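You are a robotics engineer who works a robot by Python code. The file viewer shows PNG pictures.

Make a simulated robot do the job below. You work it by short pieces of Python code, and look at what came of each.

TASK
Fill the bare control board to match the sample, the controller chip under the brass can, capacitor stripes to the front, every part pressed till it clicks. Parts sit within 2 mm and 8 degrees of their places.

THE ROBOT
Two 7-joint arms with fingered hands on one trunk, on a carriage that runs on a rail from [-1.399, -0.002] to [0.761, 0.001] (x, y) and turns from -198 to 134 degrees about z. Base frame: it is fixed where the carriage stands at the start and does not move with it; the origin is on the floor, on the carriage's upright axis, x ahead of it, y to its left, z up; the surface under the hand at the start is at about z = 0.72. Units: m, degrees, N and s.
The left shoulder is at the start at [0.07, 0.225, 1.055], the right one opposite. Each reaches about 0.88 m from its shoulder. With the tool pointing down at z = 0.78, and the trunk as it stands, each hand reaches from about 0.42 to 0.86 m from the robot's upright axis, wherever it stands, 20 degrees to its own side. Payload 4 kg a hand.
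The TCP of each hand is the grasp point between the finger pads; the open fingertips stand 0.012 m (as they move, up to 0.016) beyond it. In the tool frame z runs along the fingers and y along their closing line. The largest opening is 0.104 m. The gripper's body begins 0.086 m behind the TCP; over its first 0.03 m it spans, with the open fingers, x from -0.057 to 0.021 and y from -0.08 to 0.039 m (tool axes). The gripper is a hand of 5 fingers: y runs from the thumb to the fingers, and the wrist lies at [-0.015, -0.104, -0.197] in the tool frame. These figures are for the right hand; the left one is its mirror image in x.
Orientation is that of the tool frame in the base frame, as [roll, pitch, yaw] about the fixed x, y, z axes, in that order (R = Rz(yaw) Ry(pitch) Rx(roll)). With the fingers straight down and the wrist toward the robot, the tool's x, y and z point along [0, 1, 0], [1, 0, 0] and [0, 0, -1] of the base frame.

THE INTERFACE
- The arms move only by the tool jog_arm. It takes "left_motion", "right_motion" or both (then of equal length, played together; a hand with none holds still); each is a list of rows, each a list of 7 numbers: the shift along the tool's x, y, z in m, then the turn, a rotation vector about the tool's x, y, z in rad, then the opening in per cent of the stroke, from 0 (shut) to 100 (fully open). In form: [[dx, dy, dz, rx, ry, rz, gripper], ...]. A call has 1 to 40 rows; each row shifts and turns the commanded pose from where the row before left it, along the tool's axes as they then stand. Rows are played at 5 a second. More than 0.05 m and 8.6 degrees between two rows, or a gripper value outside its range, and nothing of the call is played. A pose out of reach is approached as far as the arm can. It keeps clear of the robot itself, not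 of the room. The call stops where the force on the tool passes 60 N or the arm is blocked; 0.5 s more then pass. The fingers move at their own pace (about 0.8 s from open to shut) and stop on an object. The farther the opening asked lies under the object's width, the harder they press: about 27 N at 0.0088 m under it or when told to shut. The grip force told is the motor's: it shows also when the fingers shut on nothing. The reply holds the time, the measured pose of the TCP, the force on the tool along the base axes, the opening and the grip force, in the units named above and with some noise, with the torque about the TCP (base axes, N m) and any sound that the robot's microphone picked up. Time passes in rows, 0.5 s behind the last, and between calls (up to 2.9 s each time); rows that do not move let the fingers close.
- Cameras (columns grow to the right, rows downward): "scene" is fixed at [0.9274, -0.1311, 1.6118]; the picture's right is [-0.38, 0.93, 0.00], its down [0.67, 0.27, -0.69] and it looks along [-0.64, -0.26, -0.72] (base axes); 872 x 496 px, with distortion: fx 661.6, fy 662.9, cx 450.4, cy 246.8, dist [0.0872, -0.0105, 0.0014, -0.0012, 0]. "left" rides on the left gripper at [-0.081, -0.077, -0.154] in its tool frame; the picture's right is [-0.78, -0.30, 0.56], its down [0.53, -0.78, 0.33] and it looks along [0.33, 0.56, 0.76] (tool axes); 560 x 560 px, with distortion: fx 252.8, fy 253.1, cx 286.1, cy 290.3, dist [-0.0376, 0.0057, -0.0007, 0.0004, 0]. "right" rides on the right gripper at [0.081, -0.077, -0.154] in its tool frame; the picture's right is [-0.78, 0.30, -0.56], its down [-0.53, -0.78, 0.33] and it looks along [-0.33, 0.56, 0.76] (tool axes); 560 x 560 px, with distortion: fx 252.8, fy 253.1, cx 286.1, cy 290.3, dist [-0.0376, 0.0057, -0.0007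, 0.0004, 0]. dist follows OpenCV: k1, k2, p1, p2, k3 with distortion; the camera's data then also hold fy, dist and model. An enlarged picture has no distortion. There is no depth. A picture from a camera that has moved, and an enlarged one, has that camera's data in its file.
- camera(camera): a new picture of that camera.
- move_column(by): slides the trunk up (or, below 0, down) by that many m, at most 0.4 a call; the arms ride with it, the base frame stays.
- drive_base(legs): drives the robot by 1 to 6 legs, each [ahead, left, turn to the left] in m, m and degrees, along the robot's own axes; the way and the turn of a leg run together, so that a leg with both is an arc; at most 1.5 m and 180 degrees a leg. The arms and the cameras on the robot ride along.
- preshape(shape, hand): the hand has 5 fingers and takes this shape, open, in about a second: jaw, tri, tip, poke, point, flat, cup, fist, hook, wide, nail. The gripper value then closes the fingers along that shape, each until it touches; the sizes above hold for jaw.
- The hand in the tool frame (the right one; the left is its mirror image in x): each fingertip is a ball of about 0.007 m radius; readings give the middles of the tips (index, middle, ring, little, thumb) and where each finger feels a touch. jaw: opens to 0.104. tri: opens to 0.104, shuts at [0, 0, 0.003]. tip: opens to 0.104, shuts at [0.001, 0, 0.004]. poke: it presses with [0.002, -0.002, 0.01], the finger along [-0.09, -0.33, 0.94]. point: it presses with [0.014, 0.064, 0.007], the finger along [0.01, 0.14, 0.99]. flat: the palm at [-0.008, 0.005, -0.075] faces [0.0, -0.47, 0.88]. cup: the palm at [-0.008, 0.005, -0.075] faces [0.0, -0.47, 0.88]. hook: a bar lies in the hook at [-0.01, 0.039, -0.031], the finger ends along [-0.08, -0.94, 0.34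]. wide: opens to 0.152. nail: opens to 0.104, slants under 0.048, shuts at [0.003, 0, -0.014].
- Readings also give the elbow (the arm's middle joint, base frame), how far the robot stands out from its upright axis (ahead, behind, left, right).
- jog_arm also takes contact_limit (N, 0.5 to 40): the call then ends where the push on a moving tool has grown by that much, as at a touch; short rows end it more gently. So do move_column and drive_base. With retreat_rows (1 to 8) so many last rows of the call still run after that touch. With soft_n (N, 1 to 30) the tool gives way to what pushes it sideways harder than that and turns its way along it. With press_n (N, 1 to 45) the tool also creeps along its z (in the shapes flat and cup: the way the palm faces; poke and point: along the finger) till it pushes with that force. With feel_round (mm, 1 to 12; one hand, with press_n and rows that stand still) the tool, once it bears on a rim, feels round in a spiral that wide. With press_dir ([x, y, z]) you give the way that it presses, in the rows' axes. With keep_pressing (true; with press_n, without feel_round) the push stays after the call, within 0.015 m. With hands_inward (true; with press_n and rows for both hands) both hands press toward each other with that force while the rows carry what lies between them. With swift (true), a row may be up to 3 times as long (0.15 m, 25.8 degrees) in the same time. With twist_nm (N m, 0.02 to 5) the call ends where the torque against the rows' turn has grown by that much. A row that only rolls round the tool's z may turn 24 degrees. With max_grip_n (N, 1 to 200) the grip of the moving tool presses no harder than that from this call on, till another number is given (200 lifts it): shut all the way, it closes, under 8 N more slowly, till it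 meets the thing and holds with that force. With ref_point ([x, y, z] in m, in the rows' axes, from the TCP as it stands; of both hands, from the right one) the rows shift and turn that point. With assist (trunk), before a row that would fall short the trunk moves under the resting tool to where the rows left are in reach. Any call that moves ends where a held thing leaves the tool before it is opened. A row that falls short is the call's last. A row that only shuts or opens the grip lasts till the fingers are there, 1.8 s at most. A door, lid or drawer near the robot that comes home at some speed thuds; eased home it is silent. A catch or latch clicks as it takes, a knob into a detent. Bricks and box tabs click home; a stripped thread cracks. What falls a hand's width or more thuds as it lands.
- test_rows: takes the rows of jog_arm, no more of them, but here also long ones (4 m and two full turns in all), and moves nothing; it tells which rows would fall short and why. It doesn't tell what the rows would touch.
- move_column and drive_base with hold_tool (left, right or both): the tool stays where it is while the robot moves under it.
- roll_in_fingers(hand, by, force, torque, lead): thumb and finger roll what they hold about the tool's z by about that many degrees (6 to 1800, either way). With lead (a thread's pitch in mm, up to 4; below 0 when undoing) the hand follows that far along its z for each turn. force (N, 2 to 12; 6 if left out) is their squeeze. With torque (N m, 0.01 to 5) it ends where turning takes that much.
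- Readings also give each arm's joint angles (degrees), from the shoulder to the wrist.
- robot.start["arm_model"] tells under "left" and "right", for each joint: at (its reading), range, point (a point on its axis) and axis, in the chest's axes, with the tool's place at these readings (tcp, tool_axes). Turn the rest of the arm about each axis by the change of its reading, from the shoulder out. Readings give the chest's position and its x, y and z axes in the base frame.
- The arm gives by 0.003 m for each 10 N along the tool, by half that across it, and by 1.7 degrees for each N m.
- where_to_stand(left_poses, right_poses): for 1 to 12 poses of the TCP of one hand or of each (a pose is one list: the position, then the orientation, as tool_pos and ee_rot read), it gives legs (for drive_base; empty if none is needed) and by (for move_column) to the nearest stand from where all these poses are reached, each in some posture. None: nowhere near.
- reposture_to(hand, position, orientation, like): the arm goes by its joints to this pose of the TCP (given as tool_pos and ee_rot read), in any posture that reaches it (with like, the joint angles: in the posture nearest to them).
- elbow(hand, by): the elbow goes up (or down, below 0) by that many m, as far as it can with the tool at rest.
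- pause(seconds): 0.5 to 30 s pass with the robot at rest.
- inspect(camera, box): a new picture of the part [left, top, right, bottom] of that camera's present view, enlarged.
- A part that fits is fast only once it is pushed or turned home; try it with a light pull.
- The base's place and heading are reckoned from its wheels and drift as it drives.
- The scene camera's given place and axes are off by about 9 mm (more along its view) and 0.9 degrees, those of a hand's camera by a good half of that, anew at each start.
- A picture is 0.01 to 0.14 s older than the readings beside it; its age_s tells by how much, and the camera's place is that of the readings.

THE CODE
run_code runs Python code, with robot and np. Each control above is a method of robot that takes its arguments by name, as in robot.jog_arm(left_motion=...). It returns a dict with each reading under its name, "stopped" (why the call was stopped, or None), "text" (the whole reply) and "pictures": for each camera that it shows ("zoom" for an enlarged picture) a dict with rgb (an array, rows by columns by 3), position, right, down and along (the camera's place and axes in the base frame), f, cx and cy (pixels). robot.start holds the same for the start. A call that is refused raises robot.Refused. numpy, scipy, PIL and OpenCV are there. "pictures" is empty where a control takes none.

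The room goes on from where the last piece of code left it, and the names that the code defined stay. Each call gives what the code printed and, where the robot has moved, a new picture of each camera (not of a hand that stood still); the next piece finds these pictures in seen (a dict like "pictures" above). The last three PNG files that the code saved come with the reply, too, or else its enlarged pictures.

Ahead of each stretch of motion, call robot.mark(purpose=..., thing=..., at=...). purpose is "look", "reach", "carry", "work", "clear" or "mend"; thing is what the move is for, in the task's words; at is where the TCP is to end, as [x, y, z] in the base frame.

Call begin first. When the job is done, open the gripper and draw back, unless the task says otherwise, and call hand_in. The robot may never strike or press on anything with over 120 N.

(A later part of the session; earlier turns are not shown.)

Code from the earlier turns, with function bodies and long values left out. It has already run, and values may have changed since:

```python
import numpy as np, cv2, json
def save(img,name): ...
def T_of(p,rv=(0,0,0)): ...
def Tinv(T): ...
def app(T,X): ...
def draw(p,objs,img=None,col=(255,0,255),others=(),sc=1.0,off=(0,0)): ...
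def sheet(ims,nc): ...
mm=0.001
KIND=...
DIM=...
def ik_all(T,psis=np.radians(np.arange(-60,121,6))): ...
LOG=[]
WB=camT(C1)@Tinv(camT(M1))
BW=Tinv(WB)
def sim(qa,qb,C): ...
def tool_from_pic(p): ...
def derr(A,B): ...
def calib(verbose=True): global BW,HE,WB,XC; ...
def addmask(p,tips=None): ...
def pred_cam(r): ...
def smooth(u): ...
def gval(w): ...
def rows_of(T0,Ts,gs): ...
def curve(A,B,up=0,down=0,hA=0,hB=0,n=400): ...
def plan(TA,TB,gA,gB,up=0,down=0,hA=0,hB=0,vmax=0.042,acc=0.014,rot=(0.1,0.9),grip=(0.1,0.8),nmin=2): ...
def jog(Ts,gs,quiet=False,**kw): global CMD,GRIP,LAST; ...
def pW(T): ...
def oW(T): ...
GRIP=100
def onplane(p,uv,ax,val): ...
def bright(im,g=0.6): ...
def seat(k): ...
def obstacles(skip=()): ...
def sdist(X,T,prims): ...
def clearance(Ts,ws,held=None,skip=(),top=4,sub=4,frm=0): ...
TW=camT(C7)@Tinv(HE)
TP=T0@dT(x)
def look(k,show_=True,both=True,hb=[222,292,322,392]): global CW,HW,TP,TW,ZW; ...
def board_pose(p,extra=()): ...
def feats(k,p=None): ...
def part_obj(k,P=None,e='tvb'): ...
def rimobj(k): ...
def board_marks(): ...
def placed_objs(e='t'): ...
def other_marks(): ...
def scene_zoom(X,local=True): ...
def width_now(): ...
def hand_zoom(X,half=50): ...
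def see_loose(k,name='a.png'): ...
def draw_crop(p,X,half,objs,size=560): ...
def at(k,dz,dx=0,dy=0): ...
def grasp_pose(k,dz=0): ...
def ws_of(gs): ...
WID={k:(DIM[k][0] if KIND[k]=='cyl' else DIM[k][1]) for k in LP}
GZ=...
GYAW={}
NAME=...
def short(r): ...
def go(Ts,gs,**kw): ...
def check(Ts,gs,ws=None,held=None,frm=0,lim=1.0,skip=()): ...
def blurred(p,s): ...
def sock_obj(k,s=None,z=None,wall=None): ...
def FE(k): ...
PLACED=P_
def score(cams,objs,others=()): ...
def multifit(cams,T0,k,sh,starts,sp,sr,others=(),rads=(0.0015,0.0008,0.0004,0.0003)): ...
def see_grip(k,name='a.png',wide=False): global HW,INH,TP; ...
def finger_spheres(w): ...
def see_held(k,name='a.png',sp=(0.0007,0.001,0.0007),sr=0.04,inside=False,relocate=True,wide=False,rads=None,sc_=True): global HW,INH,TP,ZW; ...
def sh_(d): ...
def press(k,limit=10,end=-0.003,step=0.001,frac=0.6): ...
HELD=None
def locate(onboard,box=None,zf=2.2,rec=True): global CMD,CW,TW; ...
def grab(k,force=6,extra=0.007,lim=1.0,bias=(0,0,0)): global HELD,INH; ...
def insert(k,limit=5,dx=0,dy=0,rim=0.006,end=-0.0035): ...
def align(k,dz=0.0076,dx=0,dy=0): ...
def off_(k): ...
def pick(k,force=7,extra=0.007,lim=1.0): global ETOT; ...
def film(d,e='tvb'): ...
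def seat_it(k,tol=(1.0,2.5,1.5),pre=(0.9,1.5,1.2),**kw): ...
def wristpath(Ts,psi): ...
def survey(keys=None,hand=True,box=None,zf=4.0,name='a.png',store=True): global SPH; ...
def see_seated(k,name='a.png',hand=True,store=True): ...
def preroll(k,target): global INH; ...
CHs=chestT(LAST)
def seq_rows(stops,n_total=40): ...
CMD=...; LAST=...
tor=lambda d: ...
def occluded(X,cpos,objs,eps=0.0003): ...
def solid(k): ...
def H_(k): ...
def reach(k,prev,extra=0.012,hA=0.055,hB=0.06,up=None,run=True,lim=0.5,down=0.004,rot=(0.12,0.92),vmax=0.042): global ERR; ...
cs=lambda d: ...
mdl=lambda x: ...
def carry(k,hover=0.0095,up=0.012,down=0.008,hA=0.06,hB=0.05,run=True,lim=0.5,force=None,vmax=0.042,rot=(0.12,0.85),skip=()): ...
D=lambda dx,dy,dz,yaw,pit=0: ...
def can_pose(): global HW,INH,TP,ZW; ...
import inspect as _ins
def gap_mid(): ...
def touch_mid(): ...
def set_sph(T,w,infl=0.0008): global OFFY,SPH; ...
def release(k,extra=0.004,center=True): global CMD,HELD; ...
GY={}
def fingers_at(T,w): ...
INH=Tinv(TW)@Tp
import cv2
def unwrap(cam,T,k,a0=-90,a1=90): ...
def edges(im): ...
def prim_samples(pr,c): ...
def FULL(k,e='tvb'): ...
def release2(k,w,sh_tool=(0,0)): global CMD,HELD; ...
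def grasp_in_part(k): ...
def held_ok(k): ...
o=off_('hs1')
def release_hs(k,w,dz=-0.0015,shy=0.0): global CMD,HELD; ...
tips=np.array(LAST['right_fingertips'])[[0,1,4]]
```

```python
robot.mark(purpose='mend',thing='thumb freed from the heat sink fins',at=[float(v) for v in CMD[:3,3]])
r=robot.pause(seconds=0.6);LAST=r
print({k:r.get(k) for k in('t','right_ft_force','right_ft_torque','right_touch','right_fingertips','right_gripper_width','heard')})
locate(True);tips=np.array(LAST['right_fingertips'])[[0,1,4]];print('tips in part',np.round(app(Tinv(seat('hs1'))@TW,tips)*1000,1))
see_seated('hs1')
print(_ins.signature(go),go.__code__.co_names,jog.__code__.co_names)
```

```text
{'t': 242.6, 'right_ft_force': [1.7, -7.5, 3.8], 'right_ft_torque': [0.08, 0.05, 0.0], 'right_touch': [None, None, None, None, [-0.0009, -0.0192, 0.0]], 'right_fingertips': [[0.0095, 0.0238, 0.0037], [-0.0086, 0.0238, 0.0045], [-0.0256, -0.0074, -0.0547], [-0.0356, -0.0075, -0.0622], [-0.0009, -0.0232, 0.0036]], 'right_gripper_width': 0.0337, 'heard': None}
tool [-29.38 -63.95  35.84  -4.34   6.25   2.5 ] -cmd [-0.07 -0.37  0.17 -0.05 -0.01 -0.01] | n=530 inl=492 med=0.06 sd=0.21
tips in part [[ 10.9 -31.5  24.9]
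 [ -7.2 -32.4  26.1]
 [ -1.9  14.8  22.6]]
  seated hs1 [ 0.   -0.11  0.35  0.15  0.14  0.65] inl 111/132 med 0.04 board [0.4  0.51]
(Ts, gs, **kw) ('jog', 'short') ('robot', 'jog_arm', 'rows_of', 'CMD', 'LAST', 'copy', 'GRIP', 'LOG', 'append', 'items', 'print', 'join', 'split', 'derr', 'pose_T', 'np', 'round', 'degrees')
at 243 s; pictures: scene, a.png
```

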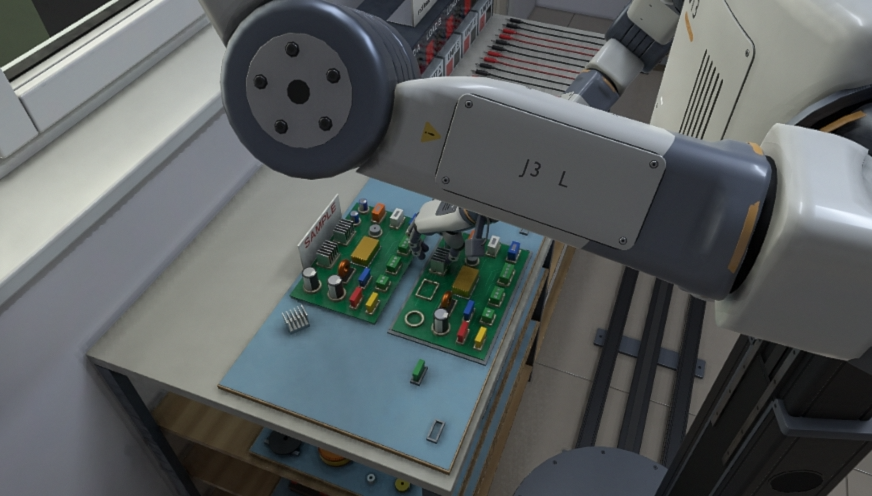

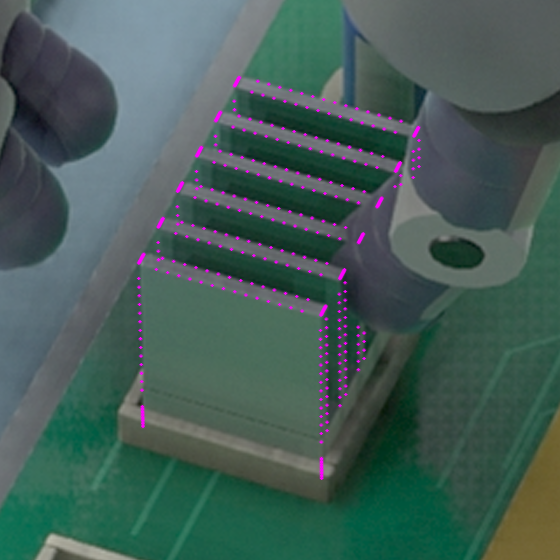

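```python
print(LAST['text'])
for L in LOG[-3:]:
    print(type(L), (list(L.keys()) if isinstance(L,dict) else len(L)))
z=robot.inspect(camera='right',box=[225,315,319,409])['pictures']['zoom'];save(cv2.resize(bright(z['rgb']),None,fx=1.6,fy=1.6,interpolation=cv2.INTER_CUBIC),'a.png')
```

```text
t: 242.6
left_tool_pos: [0.5303, -0.6052, 1.4351]
left_ee_rot: [-179.9, 0.0, 19.4]
left_ft_force: [0.2, -0.3, 0.4]
left_mean force: [0.21, -0.08, -0.12]
left_ft_torque: [-0.01, -0.03, 0.03]
left_gripper_width: 0.1036
left_grasp_force: 0.1
left_shape: jaw
left_fingertips: [[-0.0067, 0.0576, 0.0022], [0.0111, 0.0594, 0.0039], [0.0281, 0.0597, -0.0001], [0.043, 0.0568, -0.0192], [0.0002, -0.0592, 0.0019]]
left_joint angles: [94.6, -13.4, -30.5, 59.9, 20.8, -115.1, 36.8]
left_elbow: [0.6331, -0.329, 1.3915]
right_tool_pos: [0.2043, -0.4438, 0.7686]
right_ee_rot: [175.8, 6.1, 2.5]
right_ft_force: [1.7, -7.5, 3.8]
right_mean force: [1.33, -9.16, 3.48]
right_ft_torque: [0.08, 0.05, 0.0]
right_gripper_width: 0.0337
right_grasp_force: 0.1
right_shape: tri
right_fingertips: [[0.0095, 0.0238, 0.0037], [-0.0086, 0.0238, 0.0045], [-0.0256, -0.0074, -0.0547], [-0.0356, -0.0075, -0.0622], [-0.0009, -0.0232, 0.0036]]
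right_touch: [-, -, -, -, [-0.0009, -0.0192, 0.0]]
right_joint angles: [-8.4, 47.5, -45.2, 105.5, -20.1, -58.8, 84.2]
right_elbow: [-0.0488, -0.201, 1.1099]
trunk travel left (down, up): [-0.844, 0.096]
robot x, y, heading: [0.3698, 0.0018, -70.8]
stands out: [0.7, 0.777, 0.616, 1.921]
chest position: [0.3728, -0.0013, 1.3492]
chest axes: [[0.3314, -0.9435, -0.0009], [0.9435, 0.3314, 0.0], [0.0003, -0.0008, 1.0]]
<class 'dict'> ['stopped', 'text', 't', 'left_tool_pos', 'left_ee_rot', 'left_ft_force', 'left_ft_torque', 'left_gripper_width', 'left_grasp_force', 'left_shape', 'left_fingertips', 'left_joint angles', 'left_elbow', 'right_tool_pos', 'right_ee_rot', 'right_ft_force', 'right_ft_torque', 'right_gripper_width', 'right_grasp_force', 'right_shape', 'right_fingertips', 'right_touch', 'right_joint angles', 'right_elbow', "right joints allow a turn about the tool's z of", 'trunk travel left (down, up)', 'robot x, y, heading', 'stands out', 'chest position', 'chest axes']
<class 'dict'> ['stopped', 'text', 't', 'left_tool_pos', 'left_ee_rot', 'left_ft_force', 'left_ft_torque', 'left_gripper_width', 'left_grasp_force', 'left_shape', 'left_fingertips', 'left_joint angles', 'left_elbow', 'right_tool_pos', 'right_ee_rot', 'right_ft_force', 'right_ft_torque', 'right_gripper_width', 'right_grasp_force', 'right_shape', 'right_fingertips', 'right_touch', 'right_joint angles', 'right_elbow', "right joints allow a turn about the tool's z of", 'trunk travel left (down, up)', 'robot x, y, heading', 'stands out', 'chest position', 'chest axes', 'heard', 'stopped in row 6 (right hand)']
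<class 'dict'> ['stopped', 'text', 't', 'left_tool_pos', 'left_ee_rot', 'left_ft_force', 'left_ft_torque', 'left_gripper_width', 'left_grasp_force', 'left_shape', 'left_fingertips', 'left_joint angles', 'left_elbow', 'right_tool_pos', 'right_ee_rot', 'right_ft_force', 'right_ft_torque', 'right_gripper_width', 'right_grasp_force', 'right_shape', 'right_fingertips', 'right_touch', 'right_joint angles', 'right_elbow', "right joints allow a turn about the tool's z of", 'trunk travel left (down, up)', 'robot x, y, heading', 'stands out', 'chest position', 'chest axes']
at 243 s; pictures: a.png
```

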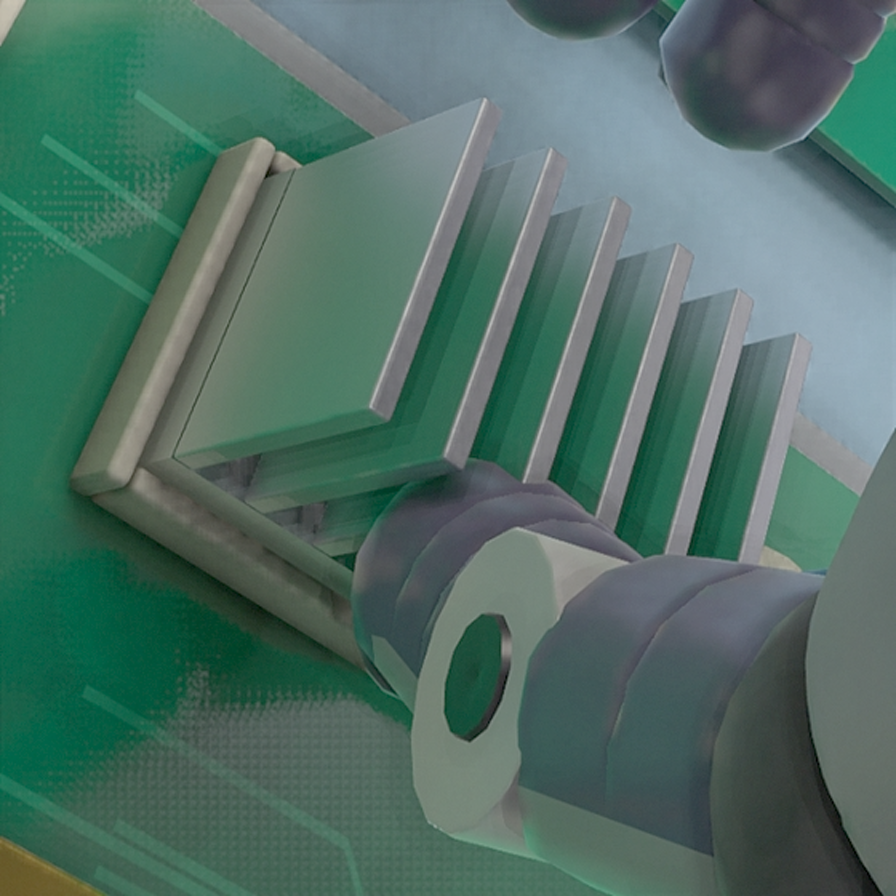

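```python
def Wsh(x,y,z): return T_of(BW[:3,:3]@np.array([x,y,z])*mm)
c0=CMD.copy()
Ts=[Wsh(0,0.5*i,-1.0*i)@c0 for i in(1,2,3,3,3)]
r=go(Ts,[GRIP]*len(Ts),contact_limit=10)
print([l for l in r['text'].split('\n') if 'right_mean' in l or 'heard' in l])
locate(True);tips=np.array(LAST['right_fingertips'])[[0,1,4]];print('tips in part',np.round(app(Tinv(seat('hs1'))@TW,tips)*1000,1))
see_seated('hs1')
```

```text
t 243.7 F [0.4, 0.0, 1.1] w 0.0344 grip 0.0 q [ -9  47 -46 105 -21 -58  85] err [ 0.4  6.1 -3.9] []
['right_mean force: [0.01, -0.57, 0.29]']
tool [-30.2  -56.58  29.48  -4.06   6.3    2.54] -cmd [-0.82  5.87 -3.36  0.28  0.05  0.04] | n=577 inl=549 med=0.05 sd=0.18
tips in part [[ 10.1 -24.2  18.4]
 [ -8.  -25.   19.6]
 [ -2.2  23.9  16.9]]
  seated hs1 [-0.   -0.06  0.35  0.18  0.12  0.39] inl 139/159 med 0.03 board [0.41 0.51]
at 244 s; pictures: scene, right, a.png
```

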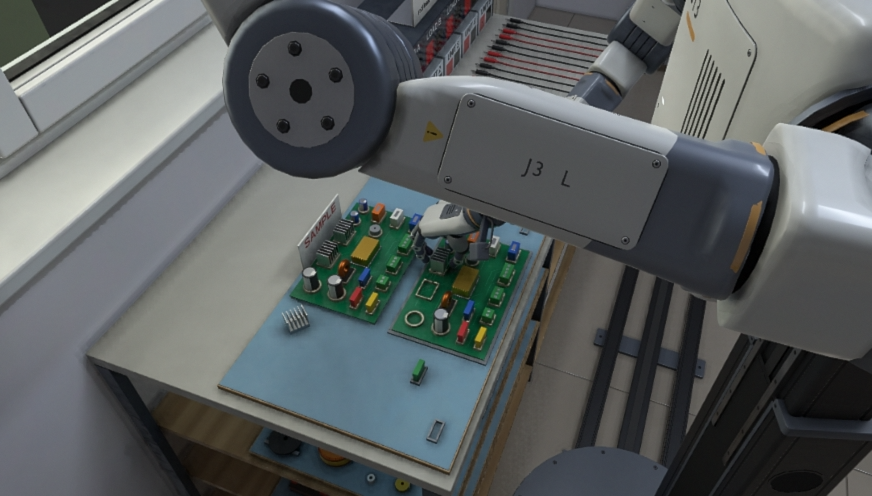

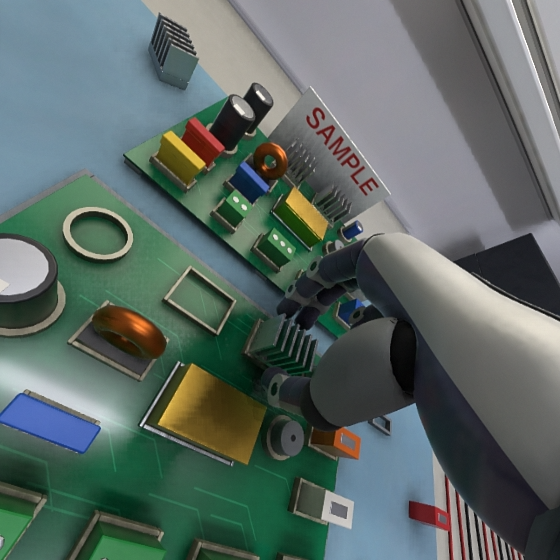

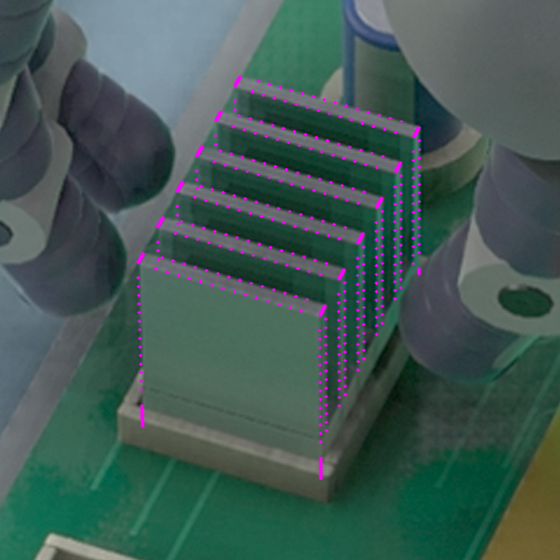

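```python
GYAW['hs2']=90;WID['hs2']=34;GZ['hs2']=26.5
Tp=grasp_pose('hs2');Tsz=BW@seat('hs2')@grasp_in_part('hs2')
print(pW(WB@Tp),pW(WB@Tsz))
ps=np.radians([-20,0,20,40,50,60,70,80])
print(np.round(ik_all(Tinv(CHs)@CMD,ps)[:,:7]));print(LAST['right_joint angles'])
print(np.round(ik_all(Tinv(CHs)@Tp,ps)[:,:7]));print(np.round(ik_all(Tinv(CHs)@Tsz,ps)[:,:7]))
print('pick',clearance([WB@Tp]*2,[0.042]*2,skip=('hs2',),top=3));print('seat',clearance([WB@Tsz]*2,[0.034]*2,skip=('hs2',),top=3),clearance([WB@Tsz]*2,[0.039]*2,skip=('hs2',),top=3))
Ts=seq_rows([(grasp_pose('hs2',0.0),0.06),(Tsz,0.06)]);print(len(Ts))
t=robot.test_rows(right_motion=rows_of(Ts,[GRIP]*len(Ts)) if rows_of.__code__.co_argcount==2 else rows_of(CMD,Ts,[GRIP]*len(Ts)));print(t['text'])
```

```text
[ 170.06 -228.32   29.59   -2.2     0.     51.43] [ 29.88 -56.    37.7   -2.2    0.    90.  ]
[[-23. -14.  19. 105.  -6. -37.  -7.]
 [-26.   1.   6. 105. -15. -40.  19.]
 [-26.  16.  -7. 105. -20. -45.  42.]
 [-22.  31. -21. 105. -22. -51.  62.]
 [-18.  38. -30. 105. -22. -54.  72.]
 [-12.  45. -40. 105. -21. -57.  81.]
 [ -4.  50. -53. 105. -20. -60.  90.]
 [  7.  54. -68. 105. -19. -63.  98.]]
[-9.0, 47.0, -45.5, 104.8, -21.0, -58.5, 84.8]
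[[ 18.  -8.  19.  64.  20. -54. -59.]
 [ 16.   2.   1.  64.  29. -50. -46.]
 [ 18.  12. -16.  64.  37. -44. -33.]
 [ 22.  21. -35.  64.  44. -37. -21.]
 [ 26.  25. -45.  64.  47. -33. -14.]
 [ 30.  28. -55.  64.  49. -29.  -7.]
 [ 36.  31. -66.  64.  51. -25.   1.]
 [ 41.  33. -78.  64.  51. -21.  10.]]
[[  -2.   -5.   29.   90.   36.  -93. -100.]
 [  -7.    8.   14.   90.   49.  -83.  -89.]
 [  -9.   22.    0.   90.   61.  -71.  -81.]
 [  -7.   35.  -16.   90.   72.  -58.  -74.]
 [  -4.   42.  -25.   90.   78.  -50.  -72.]
 [   1.   48.  -35.   90.   83.  -43.  -70.]
 [   8.   53.  -48.   90.   90.  -36.  -70.]
 [  18.   57.  -64.   90.   97.  -29.  -70.]]
pick [(19.0, 'mat', 'thumb', 0.0), (22.3, 'S_cap1', 'thumb', 0.0), (22.8, 'sboard', 'thumb', 0.0)]
seat [(5.3, 'hs1', 'thumb', 0.0), (13.8, 'rim_hs2', 'thumb', 0.0), (19.2, 'rim_hs1', 'thumb', 0.0)] [(2.9, 'hs1', 'thumb', 0.0), (14.4, 'rim_hs2', 'thumb', 0.0), (17.6, 'rim_hs1', 'thumb', 0.0)]
22
every row is in reach
right fingertips at the last pose, as now bent (base frame): [[0.287, -0.427, 0.769], [0.287, -0.445, 0.769], [0.253, -0.461, 0.827], [0.252, -0.472, 0.834], [0.238, -0.436, 0.768]]
at 244 s; pictures: scene
```

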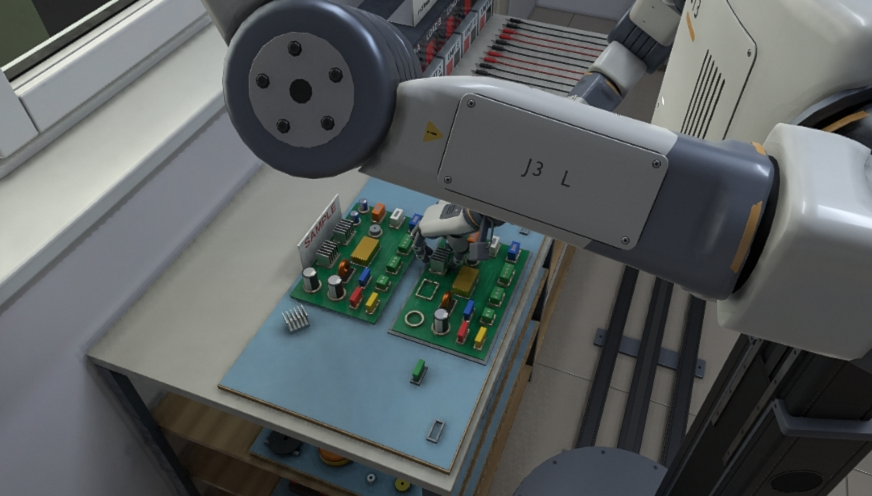

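```python
GZ['hs2']=27
def see_grip(k,name='a.png',wide=False):
    global TP,INH,HW
    locate(False,rec=False);T0=part_obj(k)[0];sh=FULL(k)
    off=touch_mid()-app(Tinv(TW)@T0,[0,0,GZ[k]*mm])[1];T1=T_of(TW[:3,1]*off)@T0
    HW=hand_zoom(app(T1,[0,0,H_(k)/2]),50 if max(DIM[k])<30 else 62);cams=[HW]
    if T0[0,3]>0: cams.append(scene_zoom(T1[:3,3],local=False))
    d=T0[:3,:3].T@TW[:3,1];e=T0[:3,:3].T@TW[:3,0]
    st=[tuple(np.r_[d*s,e*np.radians(a)+[0,0,np.radians(b)]]) for s in(0,0.001,-0.001) for a in(0,3,-3) for b in(0,3,-3)]
    sc,TP,info=multifit(cams,T1,k,sh,st,(0.0012,0.0012,0.0007),0.08,[]);INH=Tinv(TW)@TP
    print('  part moved',oW(Tinv(T0)@TP),'inl %d/%d med %.2f'%(info['inl'],info['nvis'],info['med']),'tool in part',pW(Tinv(INH)))
    ims=[draw(HW,[(TP,sh)],bright(HW['rgb']))]+([draw_crop(cams[1],app(TP,[0,0,H_(k)/2]),0.03,[(TP,sh)])] if len(cams)>1 else [])
    save(sheet(ims,len(ims)),name)
def see_held(k,name='a.png',sp=(0.0007,0.001,0.0007),sr=0.04,inside=False,relocate=True,wide=False,rads=None,sc_=True):
    global TP,INH,HW,ZW
    if relocate:
        locate(True);ZW=scene_zoom(TW[:3,3]);HW=hand_zoom(app(TW@INH,[0,0,H_(k)/2]),50 if max(DIM[k])<30 else 62)
    T0=TW@INH;sh=FULL(k,'tv' if inside else 'tvb');O=obstacles();oth=[O[j] for j in PLACED]+([O['rim_'+k]] if inside and KIND[k]!='cyl' else [])
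    off=touch_mid()-app(INH,[0,0,GZ[k]*mm])[1];d=T0[:3,:3].T@TW[:3,1];e=T0[:3,:3].T@TW[:3,0]
    if GYAW.get(k,0)==90: sp=(sp[1],sp[0],sp[2])
    st=[(0,0,0,0,0,0)]+([tuple(np.r_[d*off,0,0,0])] if abs(off)>0.0007 else [])
    if wide or KIND[k]=='hs': st+=[tuple(np.r_[d*s,e*np.radians(a)]) for s in(0,0.001,-0.001) for a in(0,2,-2)]
    print('  predicted',oW(Tinv(seat(k))@T0),'board shift',ZW['shift'],'touch off %.1f'%(off*1000));out=[]
    for cams in ((HW,),(ZW,HW)):
        sc,T,info=multifit(cams,T0,k,sh,st,sp,sr,oth,rads=rads or (0.0012,0.0007,0.0004,0.0003));out.append(T)
        print('  part-seat',oW(Tinv(seat(k))@T),'inl %d/%d med %.2f'%(info['inl'],info['nvis'],info['med']),'sd',np.round(np.r_[info['sd'][:3]*1000,np.degrees(info['sd'][3:])],2))
    TP=out[1] if sc_ else out[0];INH=Tinv(TW)@TP;print('  tool in part',pW(Tinv(INH)))
    save(sheet([draw_crop(ZW,TP[:3,3]+[0,0,H_(k)/3],0.03,[(TP,sh)]),draw(HW,[(TP,sh),sock_obj(k)],bright(HW['rgb']),others=[(TP,sh)])],2),name)
    return out
Ts,gs=plan(CMD,grasp_pose('hs2',0.018),0,0,up=0.026,down=0.004,hA=0.07,hB=0.07,rot=(0.18,0.92))
print([wristpath(Ts,p) for p in(50,65,80)])
print(clearance([WB@T for T in Ts],[0.034]*len(Ts),top=4))
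reach('hs2','hs1',hA=0.07,hB=0.07,up=0.026,rot=(0.18,0.92))
```

```text
['min|q6| 36  max step [ 6  3  2  8  9  4 11]', 'min|q6| 30  max step [ 5  4  2  8 10  6 13]', 'min|q6| 23  max step [ 5  4  2  8 11  7 14]']
[(4.2, 'hs1', 'thumb', 0.0), (7.6, 'hs2', 'thumb', 13.0), (9.6, 'can', 'thumb', 0.0), (13.4, 'rim_hs1', 'thumb', 0.0)]
rows 15 clear [(5.6, 'can', 'thumb', 0.0), (7.0, 'rim_hs1', 'thumb', 0.0), (10.3, 'board', 'thumb', 0.0), (10.4, 'hs2', 'thumb', 15.0)] 
  after lift [(7.7, 'hs1', 'thumb', 0.0), (10.4, 'hs2', 'thumb', 13.0)]
t 247.1 F [0.0, 0.7, -0.5] w 0.0453 grip 0.1 q [ 38  34 -70  69  48 -25   8] err [1.  0.7 0.8] []
tool [ 170.82 -229.17   49.18   -2.51    0.15   51.27] -cmd [ 0.76 -0.85  2.09 -0.31  0.15 -0.16] | n=385 inl=360 med=0.06 sd=0.25
hs2 [ 170.01 -228.51   -0.1   -38.42] moved [-0.14 -0.11  0.    0.15] inl 156/174
  seated hs1 [-0.06  0.06  0.11 -0.01 -0.04  0.33] inl 148/160 med 0.05 board [0.41 0.5 ]
at 247 s; pictures: scene, right, a.png, b.png
```

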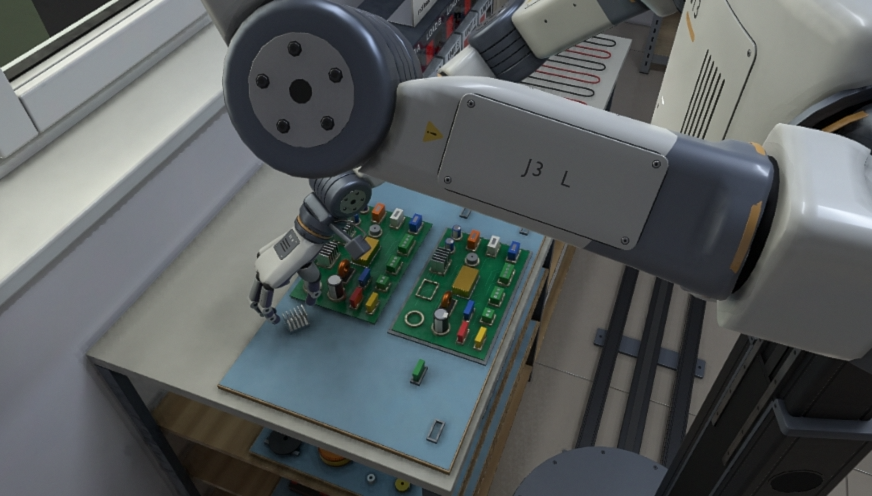

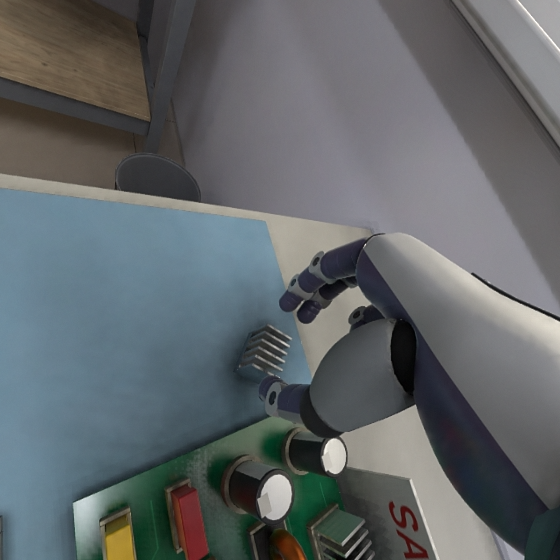

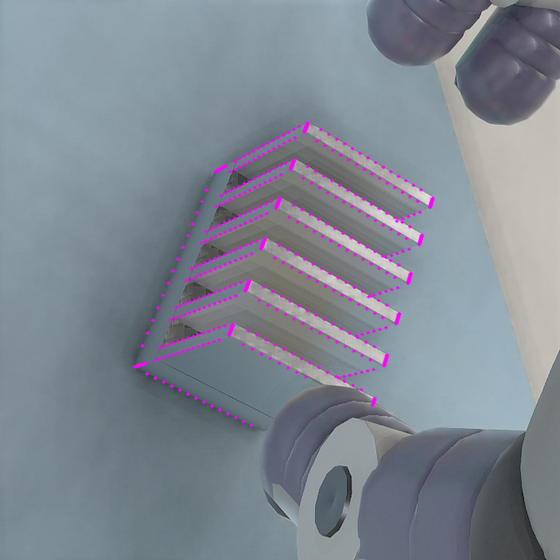

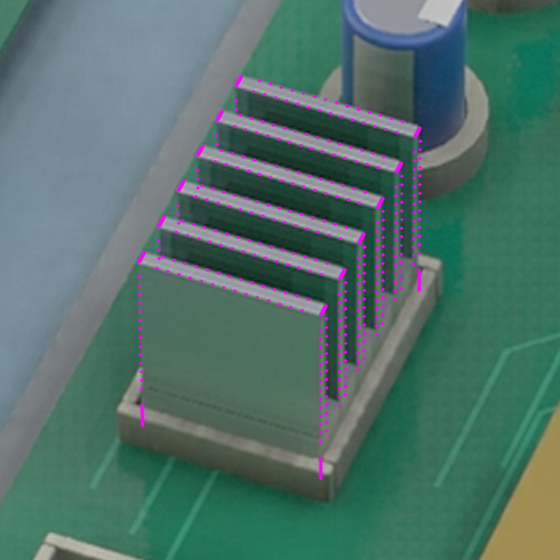

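```python
ok=pick('hs2',extra=0.006);print(ok,LAST['right_gripper_width'])
tips=np.array(LAST['right_fingertips'])[[0,1,4]];print('tips in part',np.round(app(Tinv(INH),tips)*1000,1))
Ts,gs=plan(CMD,at('hs2',0.0115),0,0,up=0.02,down=0.016,hA=0.075,hB=0.07,rot=(0.15,0.85))
print([wristpath(Ts,p) for p in(50,65,80)]);print(clearance([WB@T for T in Ts[1:]],[0.034]*len(Ts),held=('hs2',INH),top=6))
```

```text
rows 4 clear [(20.6, 'mat', 'thumb', 4.0), (23.1, 'S_cap1', 'thumb', 2.0), (24.2, 'sboard', 'thumb', 4.0), (32.6, 'table', 'thumb', 4.0)] 
t 249.5 F [0.0, 0.5, -0.3] w 0.0314 grip 6.8 q [ 38  32 -72  64  52 -23   4] err [ 0.9  1.2 -0.6] []
  touch [[0.0078, 0.0165, 0.0053], [-0.0092, 0.0176, 0.0029], None, None, [0.0, -0.017, 0.0033]]
tool [ 169.91 -228.87   31.37   -2.13   -0.1    51.72] -cmd [-0.03 -0.19  0.25  0.07 -0.1   0.14] | n=210 inl=195 med=0.05 sd=0.23
  part moved [-0.29 -0.7   0.56 -1.15  0.78 -0.63] inl 312/357 med 0.04 tool in part [ 0.01 -0.26 30.92 -2.92 -1.24 90.77]
True 0.0314
tips in part [[ 22.6   8.3  28.8]
 [ 22.9  -8.7  28.2]
 [-22.6  -0.2  26.5]]
['min|q6| 35  max step [ 5  4  4  8  8  4 12]', 'min|q6| 28  max step [ 5  5  4  8  9  3 14]', 'min|q6| 22  max step [ 5  5  3  8 12  3 17]']
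[(5.5, 'rim_hs2', 'part', 10.0), (11.5, 'board', 'part', 10.0), (12.5, 'hs1', 'thumb', 10.0), (19.5, 'mat', 'part', 10.0), (20.4, 'rim_toroid', 'part', 10.0), (22.3, 'toroid', 'part', 10.0)]
at 249 s; pictures: scene, right, b.png
```

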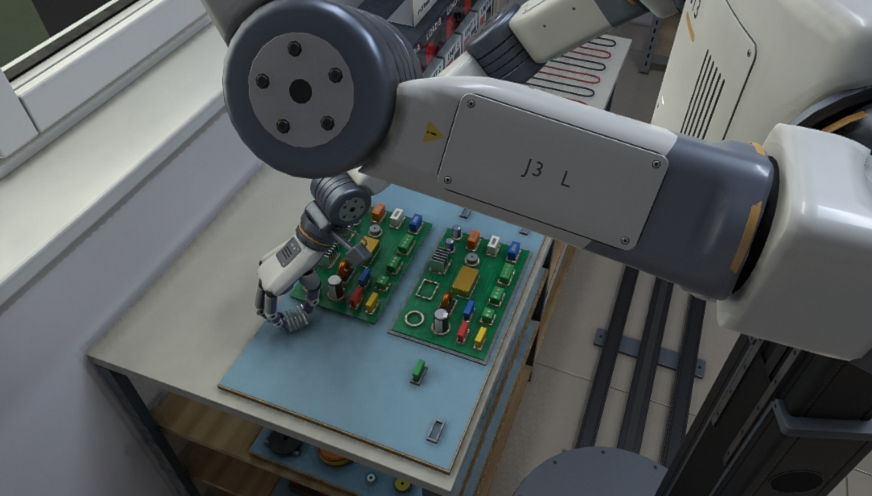

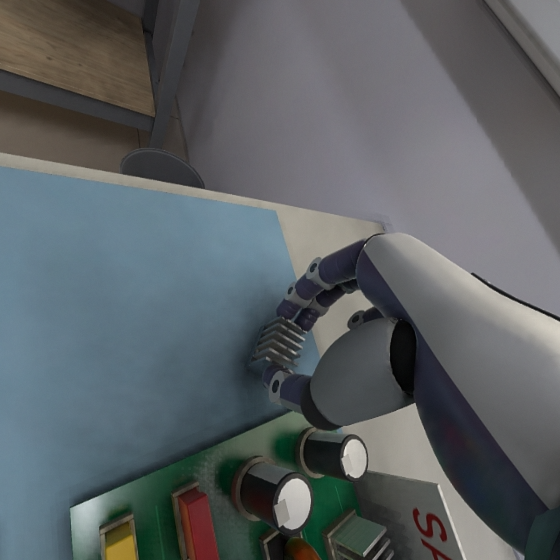

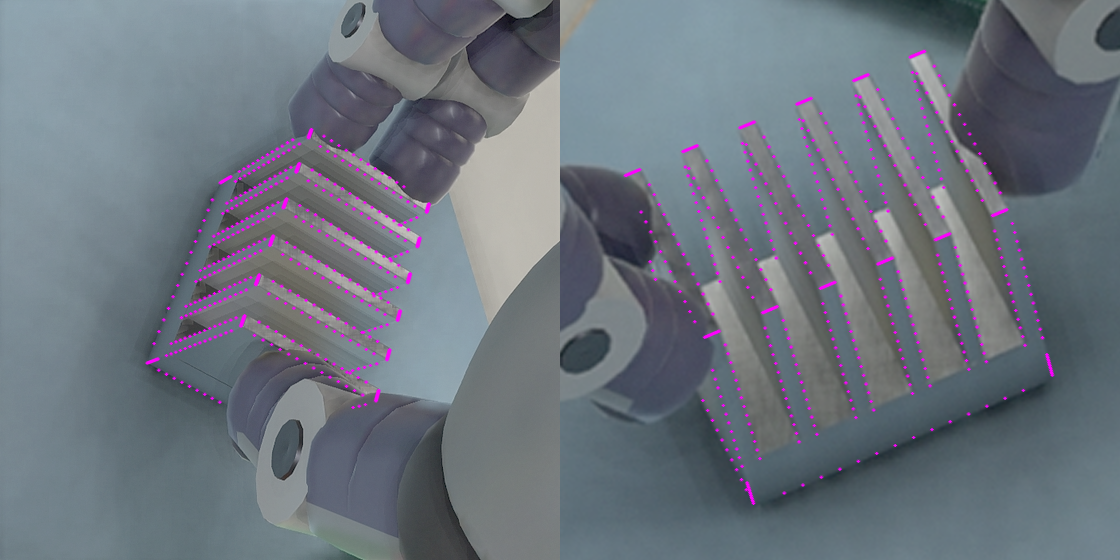

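```python
carry('hs2',hover=0.0105,hA=0.075,hB=0.07,up=0.02,down=0.016,rot=(0.15,0.85),force=8.5,vmax=0.036)
```

```text
rows 13 clear [(6.5, 'rim_hs2', 'part', 13.0), (8.9, 'mat', 'part', 1.0), (12.5, 'board', 'part', 13.0), (13.6, 'hs1', 'thumb', 13.0)] 
t 252.4 F [-0.1, 0.2, -0.6] w 0.0282 grip 8.8 q [ 29  60 -78  91 109 -25 -76] err [-0.5  2.4 -0.1] []
  touch [[0.0084, 0.0169, 0.0042], [-0.009, 0.0157, 0.0039], None, None, [0.0008, -0.0182, 0.0027]]
tool [ 30.15 -56.96  52.03  -3.1   -1.14  90.97] -cmd [-0.52  0.24  0.61 -0.18  0.1   0.2 ] | n=887 inl=798 med=0.06 sd=0.17
  predicted [ 0.24 -0.75 13.11 -0.1  -0.18  0.2 ] board shift [0.47 0.45] touch off -0.7
  part-seat [ 0.3  -0.16 12.53  1.11 -0.65  0.5 ] inl 161/171 med 0.03 sd [0.19 0.19 0.35 0.34 0.29 0.24]
  part-seat [ 0.3  -0.13 12.51  1.23 -0.66  0.48] inl 261/285 med 0.03 sd [0.05 0.06 0.09 0.23 0.24 0.19]
  tool in part [ 0.21 -0.15 31.54 -2.43  0.08 90.47]
at 252 s; pictures: scene, right, a.png
```

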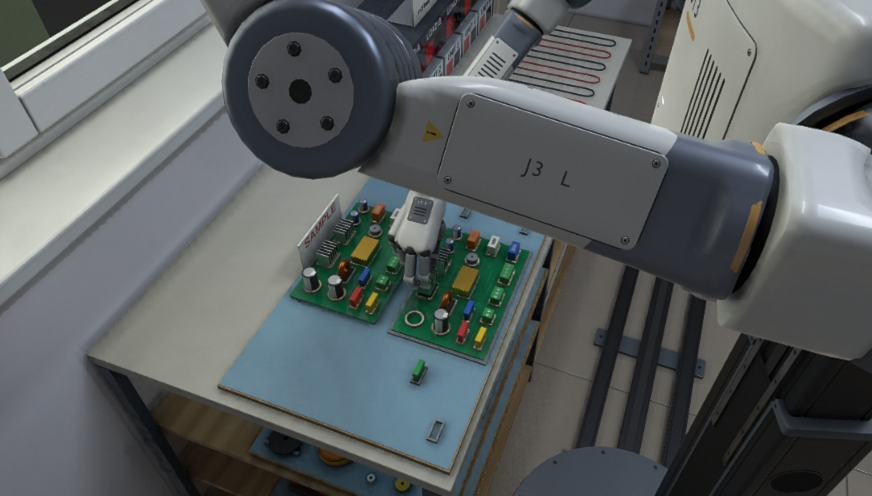

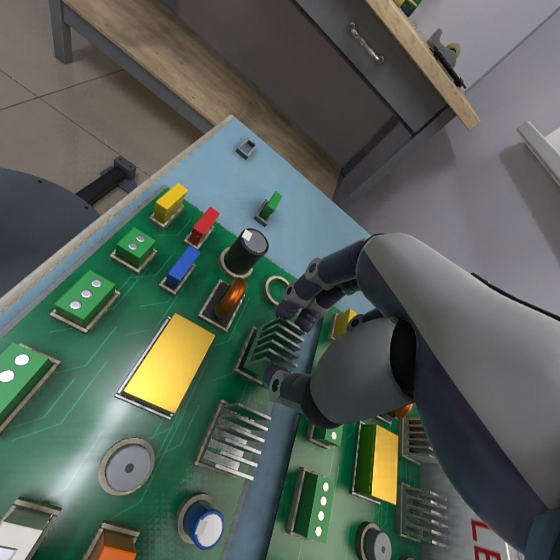

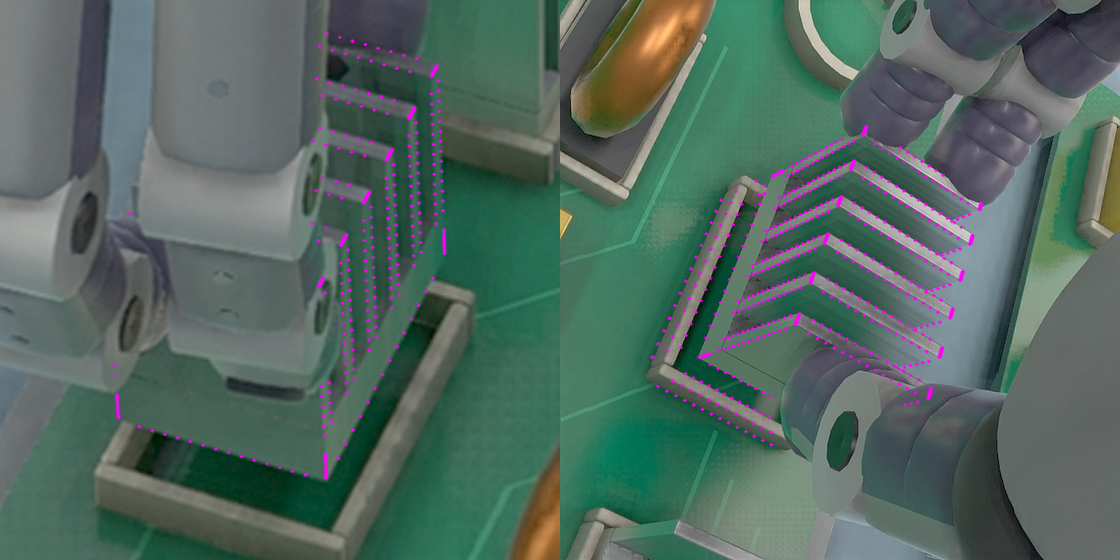

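```python
print(clearance([WB@at('hs2',0)]*2,[0.034]*2,top=3))
r=insert('hs2')
tips=np.array(LAST['right_fingertips'])[[0,1,4]];print('tips in part',np.round(app(Tinv(INH),tips)*1000,1))
```

```text
[(5.8, 'hs1', 'thumb', 0.0), (15.6, 'rim_hs2', 'thumb', 0.0), (20.2, 'rim_hs1', 'thumb', 0.0)]
t 254.4 F [-1.7, 0.1, 0.2] w 0.0282 grip 8.6 q [ 29  59 -79  90 107 -23 -74] err [1.1 1.7 2.7] ['heard: snap', "stopped in row 7 (right hand): the force on the tool changed by as much as was asked; the commanded pose now lies on the row's line, as far along as the tool got"]
  touch [[0.0088, 0.0161, 0.0038], [-0.0085, 0.0158, 0.004], None, None, [0.0, -0.0177, 0.0023]]
  torque [0.0, 0.03, 0.02]
tool [ 30.57 -56.33  39.4   -2.29  -0.32  90.49] -cmd [ 0.36 -0.18  2.36  0.14 -0.4   0.02] | n=858 inl=766 med=0.06 sd=0.15
  predicted [ 0.29  0.03 -0.13  0.4   0.15  0.02] board shift [0.46 0.41] touch off -0.5
  part-seat [ 0.25 -0.37 -0.32 -0.13 -0.02  0.25] inl 140/155 med 0.04 sd [0.24 0.24 0.41 0.49 0.48 0.25]
  part-seat [-0.18 -0.02  0.06  0.18  0.33  0.03] inl 218/250 med 0.04 sd [0.06 0.06 0.11 0.35 0.33 0.21]
  tool in part [ 0.57 -0.21 31.35 -2.62 -0.13 90.46]
tips in part [[ 21.6   9.3  28.8]
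 [ 21.9  -8.7  28.5]
 [-22.1  -0.1  27. ]]
at 254 s; pictures: scene, right, a.png
```

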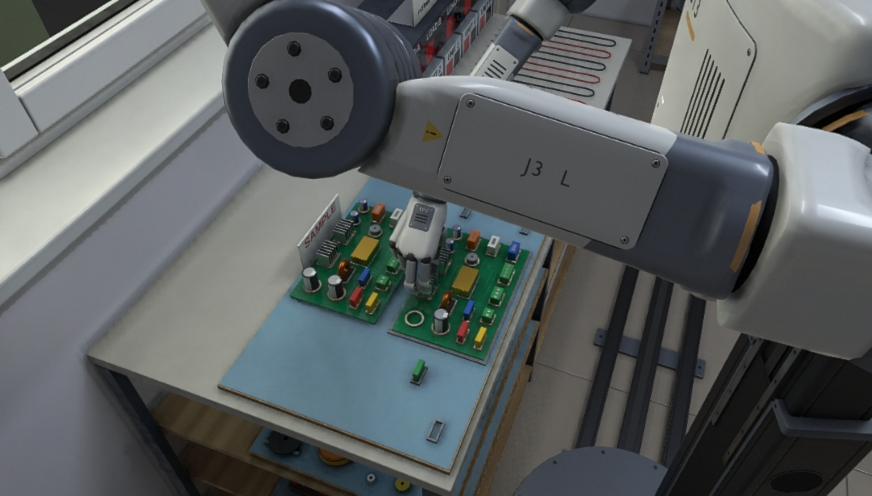

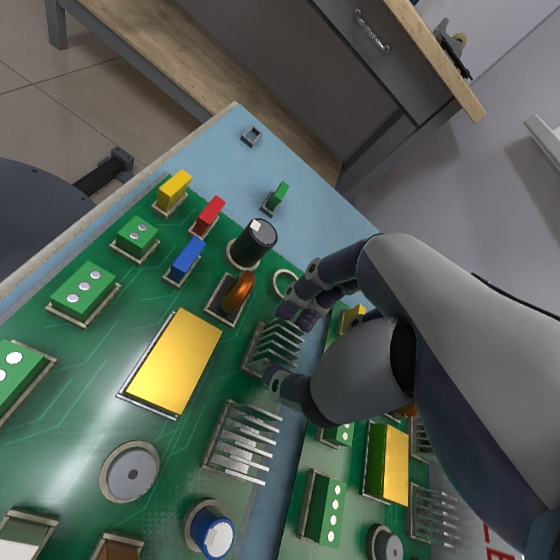

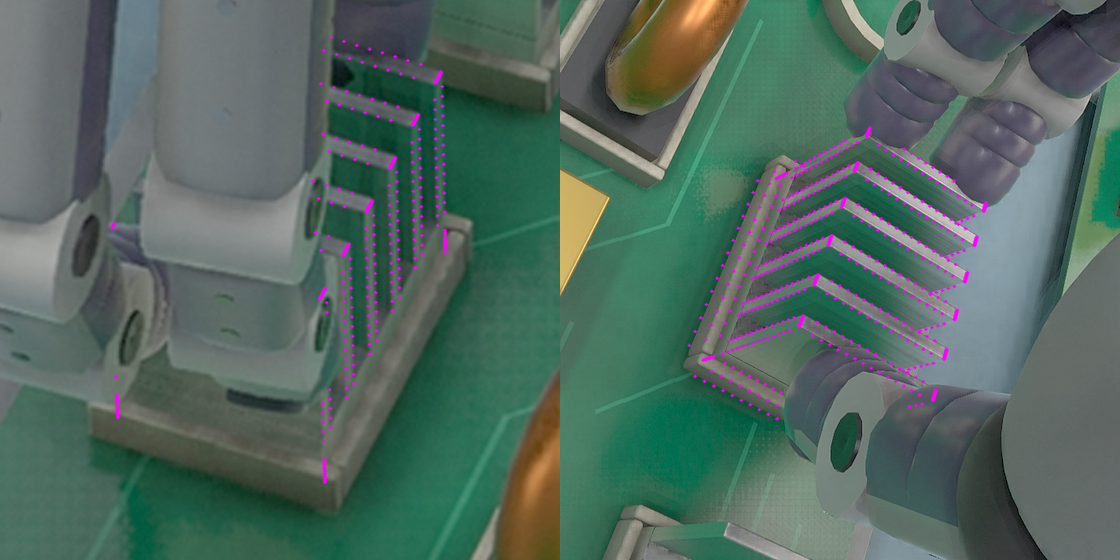

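```python
release2('hs2',0.0385)
GZ['cap2']=34;GY['cap2']=0.3
for gy in(-25,0,25):
    GYAW['cap2']=gy;Tsz=seat('cap2')@grasp_in_part('cap2')
    Ts,gs=plan(CMD,grasp_pose('cap2',0.018),0,0,up=0.016,down=0.004,hA=0.07,hB=0.07,rot=(0.1,0.85))
    print(gy,len(Ts),[clearance([Tsz]*2,[w*mm]*2,skip=('cap2',),top=1) for w in(23,28)],'pick',clearance([WB@grasp_pose('cap2')]*2,[0.036]*2,skip=('cap2',),top=2))
    print('   ',[wristpath(Ts,p) for p in(40,60,80)])
print(LAST['right_joint angles'],LAST.get('right_touch'))
```

```text
t 255.9 F [-0.7, 0.4, -0.1] w 0.0379 grip 0.1 q [ 29  59 -79  90 107 -23 -74] err [0.9 1.9 0.2] []
-25 27 [[(7.5, 'cap1', 'thumb', 0.0)], [(5.9, 'cap1', 'thumb', 0.0)]] pick [(26.6, 'mat', 'thumb', 0.0), (38.6, 'table', 'thumb', 0.0)]
    ['min|q6| 41  max step [ 2  1  2  4  8  3 12]', 'min|q6| 29  max step [ 3  2  3  4 10  3 15]', 'min|q6| 17  max step [ 4  2  4  4 16  4 21]']
0 22 [[(3.0, 'cap1', 'thumb', 0.0)], [(0.7, 'cap1', 'thumb', 0.0)]] pick [(26.6, 'mat', 'thumb', 0.0), (37.3, 'units', 'little', 0.0)]
    ['min|q6| 29  max step [ 3  1  3  6  6  3 10]', 'min|q6| 21  max step [ 3  2  3  6  8  3 13]', 'min|q6| 14  max step [ 4  2  4  6 15  3 20]']
25 17 [[(6.7, 'cap1', 'thumb', 0.0)], [(5.1, 'cap1', 'thumb', 0.0)]] pick [(26.6, 'mat', 'thumb', 0.0), (35.3, 'units', 'palm', 0.0)]
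    ['min|q6| 36  max step [5 2 4 8 7 3 8]', 'min|q6| 26  max step [ 6  2  4  8 11  3 11]', 'min|q6| 13  max step [ 6  3  5  8 19  3 19]']
[28.8, 58.6, -79.1, 89.8, 106.9, -23.2, -74.4] None
at 256 s; pictures: scene, right
```

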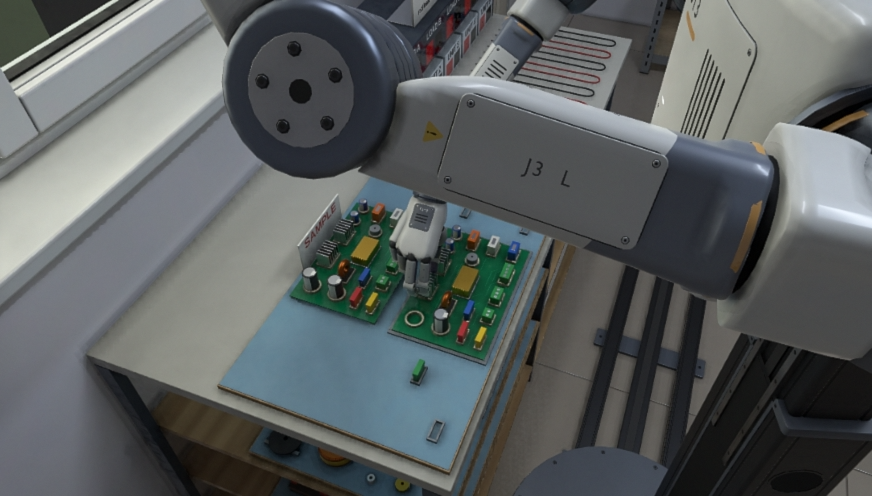

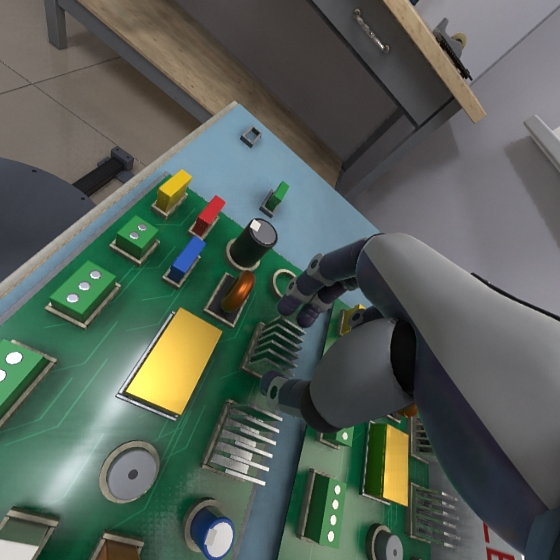

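```python
print(np.round(ik_all(Tinv(CHs)@CMD,np.radians([80,85,90,95]))[:,:7]))
def wp(Ts,psi):
    Q=np.array([ik_all(Tinv(CHs)@T,np.radians([psi]))[0,:7] for T in Ts]);return Q
for gy in(-20,25):
    GYAW['cap2']=gy
    for rot in[(0.1,0.85),(0.04,0.6),(0.03,0.45)]:
        Ts,gs=plan(CMD,grasp_pose('cap2',0.018),0,0,up=0.016,down=0.004,hA=0.07,hB=0.07,rot=rot)
        Q=wp(Ts,87);print(gy,rot,len(Ts),'q6',np.round(Q[::2,5]).astype(int),'q5',np.round(Q[::2,4]).astype(int))
```

```text
[[ 18.  57. -64.  90.  98. -30. -71.]
 [ 24.  58. -72.  90. 103. -26. -72.]
 [ 31.  59. -81.  90. 108. -22. -75.]
 [ 37.  59. -91.  90. 115. -19. -78.]]
-20 (0.1, 0.85) 26 q6 [-25 -26 -25 -20 -14 -12 -18 -26 -34 -39 -39 -33 -30] q5 [104 102 103 100  85  47  17   8   8  11  14  16  15]
-20 (0.04, 0.6) 34 q6 [-25 -24 -20 -15 -15 -23 -33 -43 -51 -56 -54 -50 -45 -41 -36 -32 -30] q5 [104 100  90  70  33   8   0   0   3   6   9  10  12  13  15  16  15]
-20 (0.03, 0.45) 40 q6 [-25 -23 -18 -15 -21 -34 -47 -58 -65 -64 -61 -57 -54 -50 -46 -43 -39 -35 -32 -30] q5 [104  99  83  47  10  -3  -4  -1   3   5   6   7   9  10  11  13  14  15  16  15]
25 (0.1, 0.85) 17 q6 [-25 -27 -24 -19 -14 -10  -9 -15 -16] q5 [103 104 110 113 110 103 114 147 153]
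25 (0.04, 0.6) 21 q6 [-25 -24 -19 -13 -13 -15 -12  -8 -10 -15 -16] q5 [104  98  93  72  38  22  32  73 126 148 153]
25 (0.03, 0.45) 27 q6 [-25 -23 -17 -14 -18 -23 -22 -17 -12  -9  -8 -12 -16 -16] q5 [104  97  83  50  18   7  10  18  33  61 104 135 150 153]
at 256 s; pictures: none, as the robot has not moved
```

```python
GYAW['cap2']=-20;GZ['cap2']=33
print(clearance([seat('cap2')@grasp_in_part('cap2')]*2,[0.028]*2,skip=('cap2',),top=2))
reach('cap2','hs2',hA=0.07,hB=0.07,up=0.018,rot=(0.08,0.78),extra=0.014)
```

```text
[(3.7, 'cap1', 'thumb', 0.0), (20.5, 'rim_cap2', 'thumb', 0.0)]
rows 29 clear [(4.7, 'hs1', 'thumb', 0.0), (10.7, 'cap2', 'thumb', 29.0), (15.7, 'rim_hs2', 'thumb', 0.0), (19.5, 'rim_hs1', 'thumb', 0.0)] 
  after lift [(5.4, 'hs2', 'thumb', 0.0), (10.7, 'cap2', 'thumb', 27.0)]
t 262.2 F [-0.2, 0.1, 0.3] w 0.0379 grip 0.1 q [ -2  53 -18  72  18 -35  62] err [ 0.5  2.2 -0.4] []
tool [-262.27 -242.91   55.36   -2.23   -0.2   -19.79] -cmd [-0.29  1.86  0.33 -0.03 -0.2   0.04] | n=85 inl=76 med=0.03 sd=0.65
cap2 [-262.27 -245.05   -0.17   -0.28] moved [-0.15  0.11  0.   -0.45] inl 79/87
  seated hs2 [-0.06  0.09  0.01  0.11  0.02 -0.23] inl 144/160 med 0.04 board [0.36 0.49]
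at 262 s; pictures: scene, right, a.png, b.png
```

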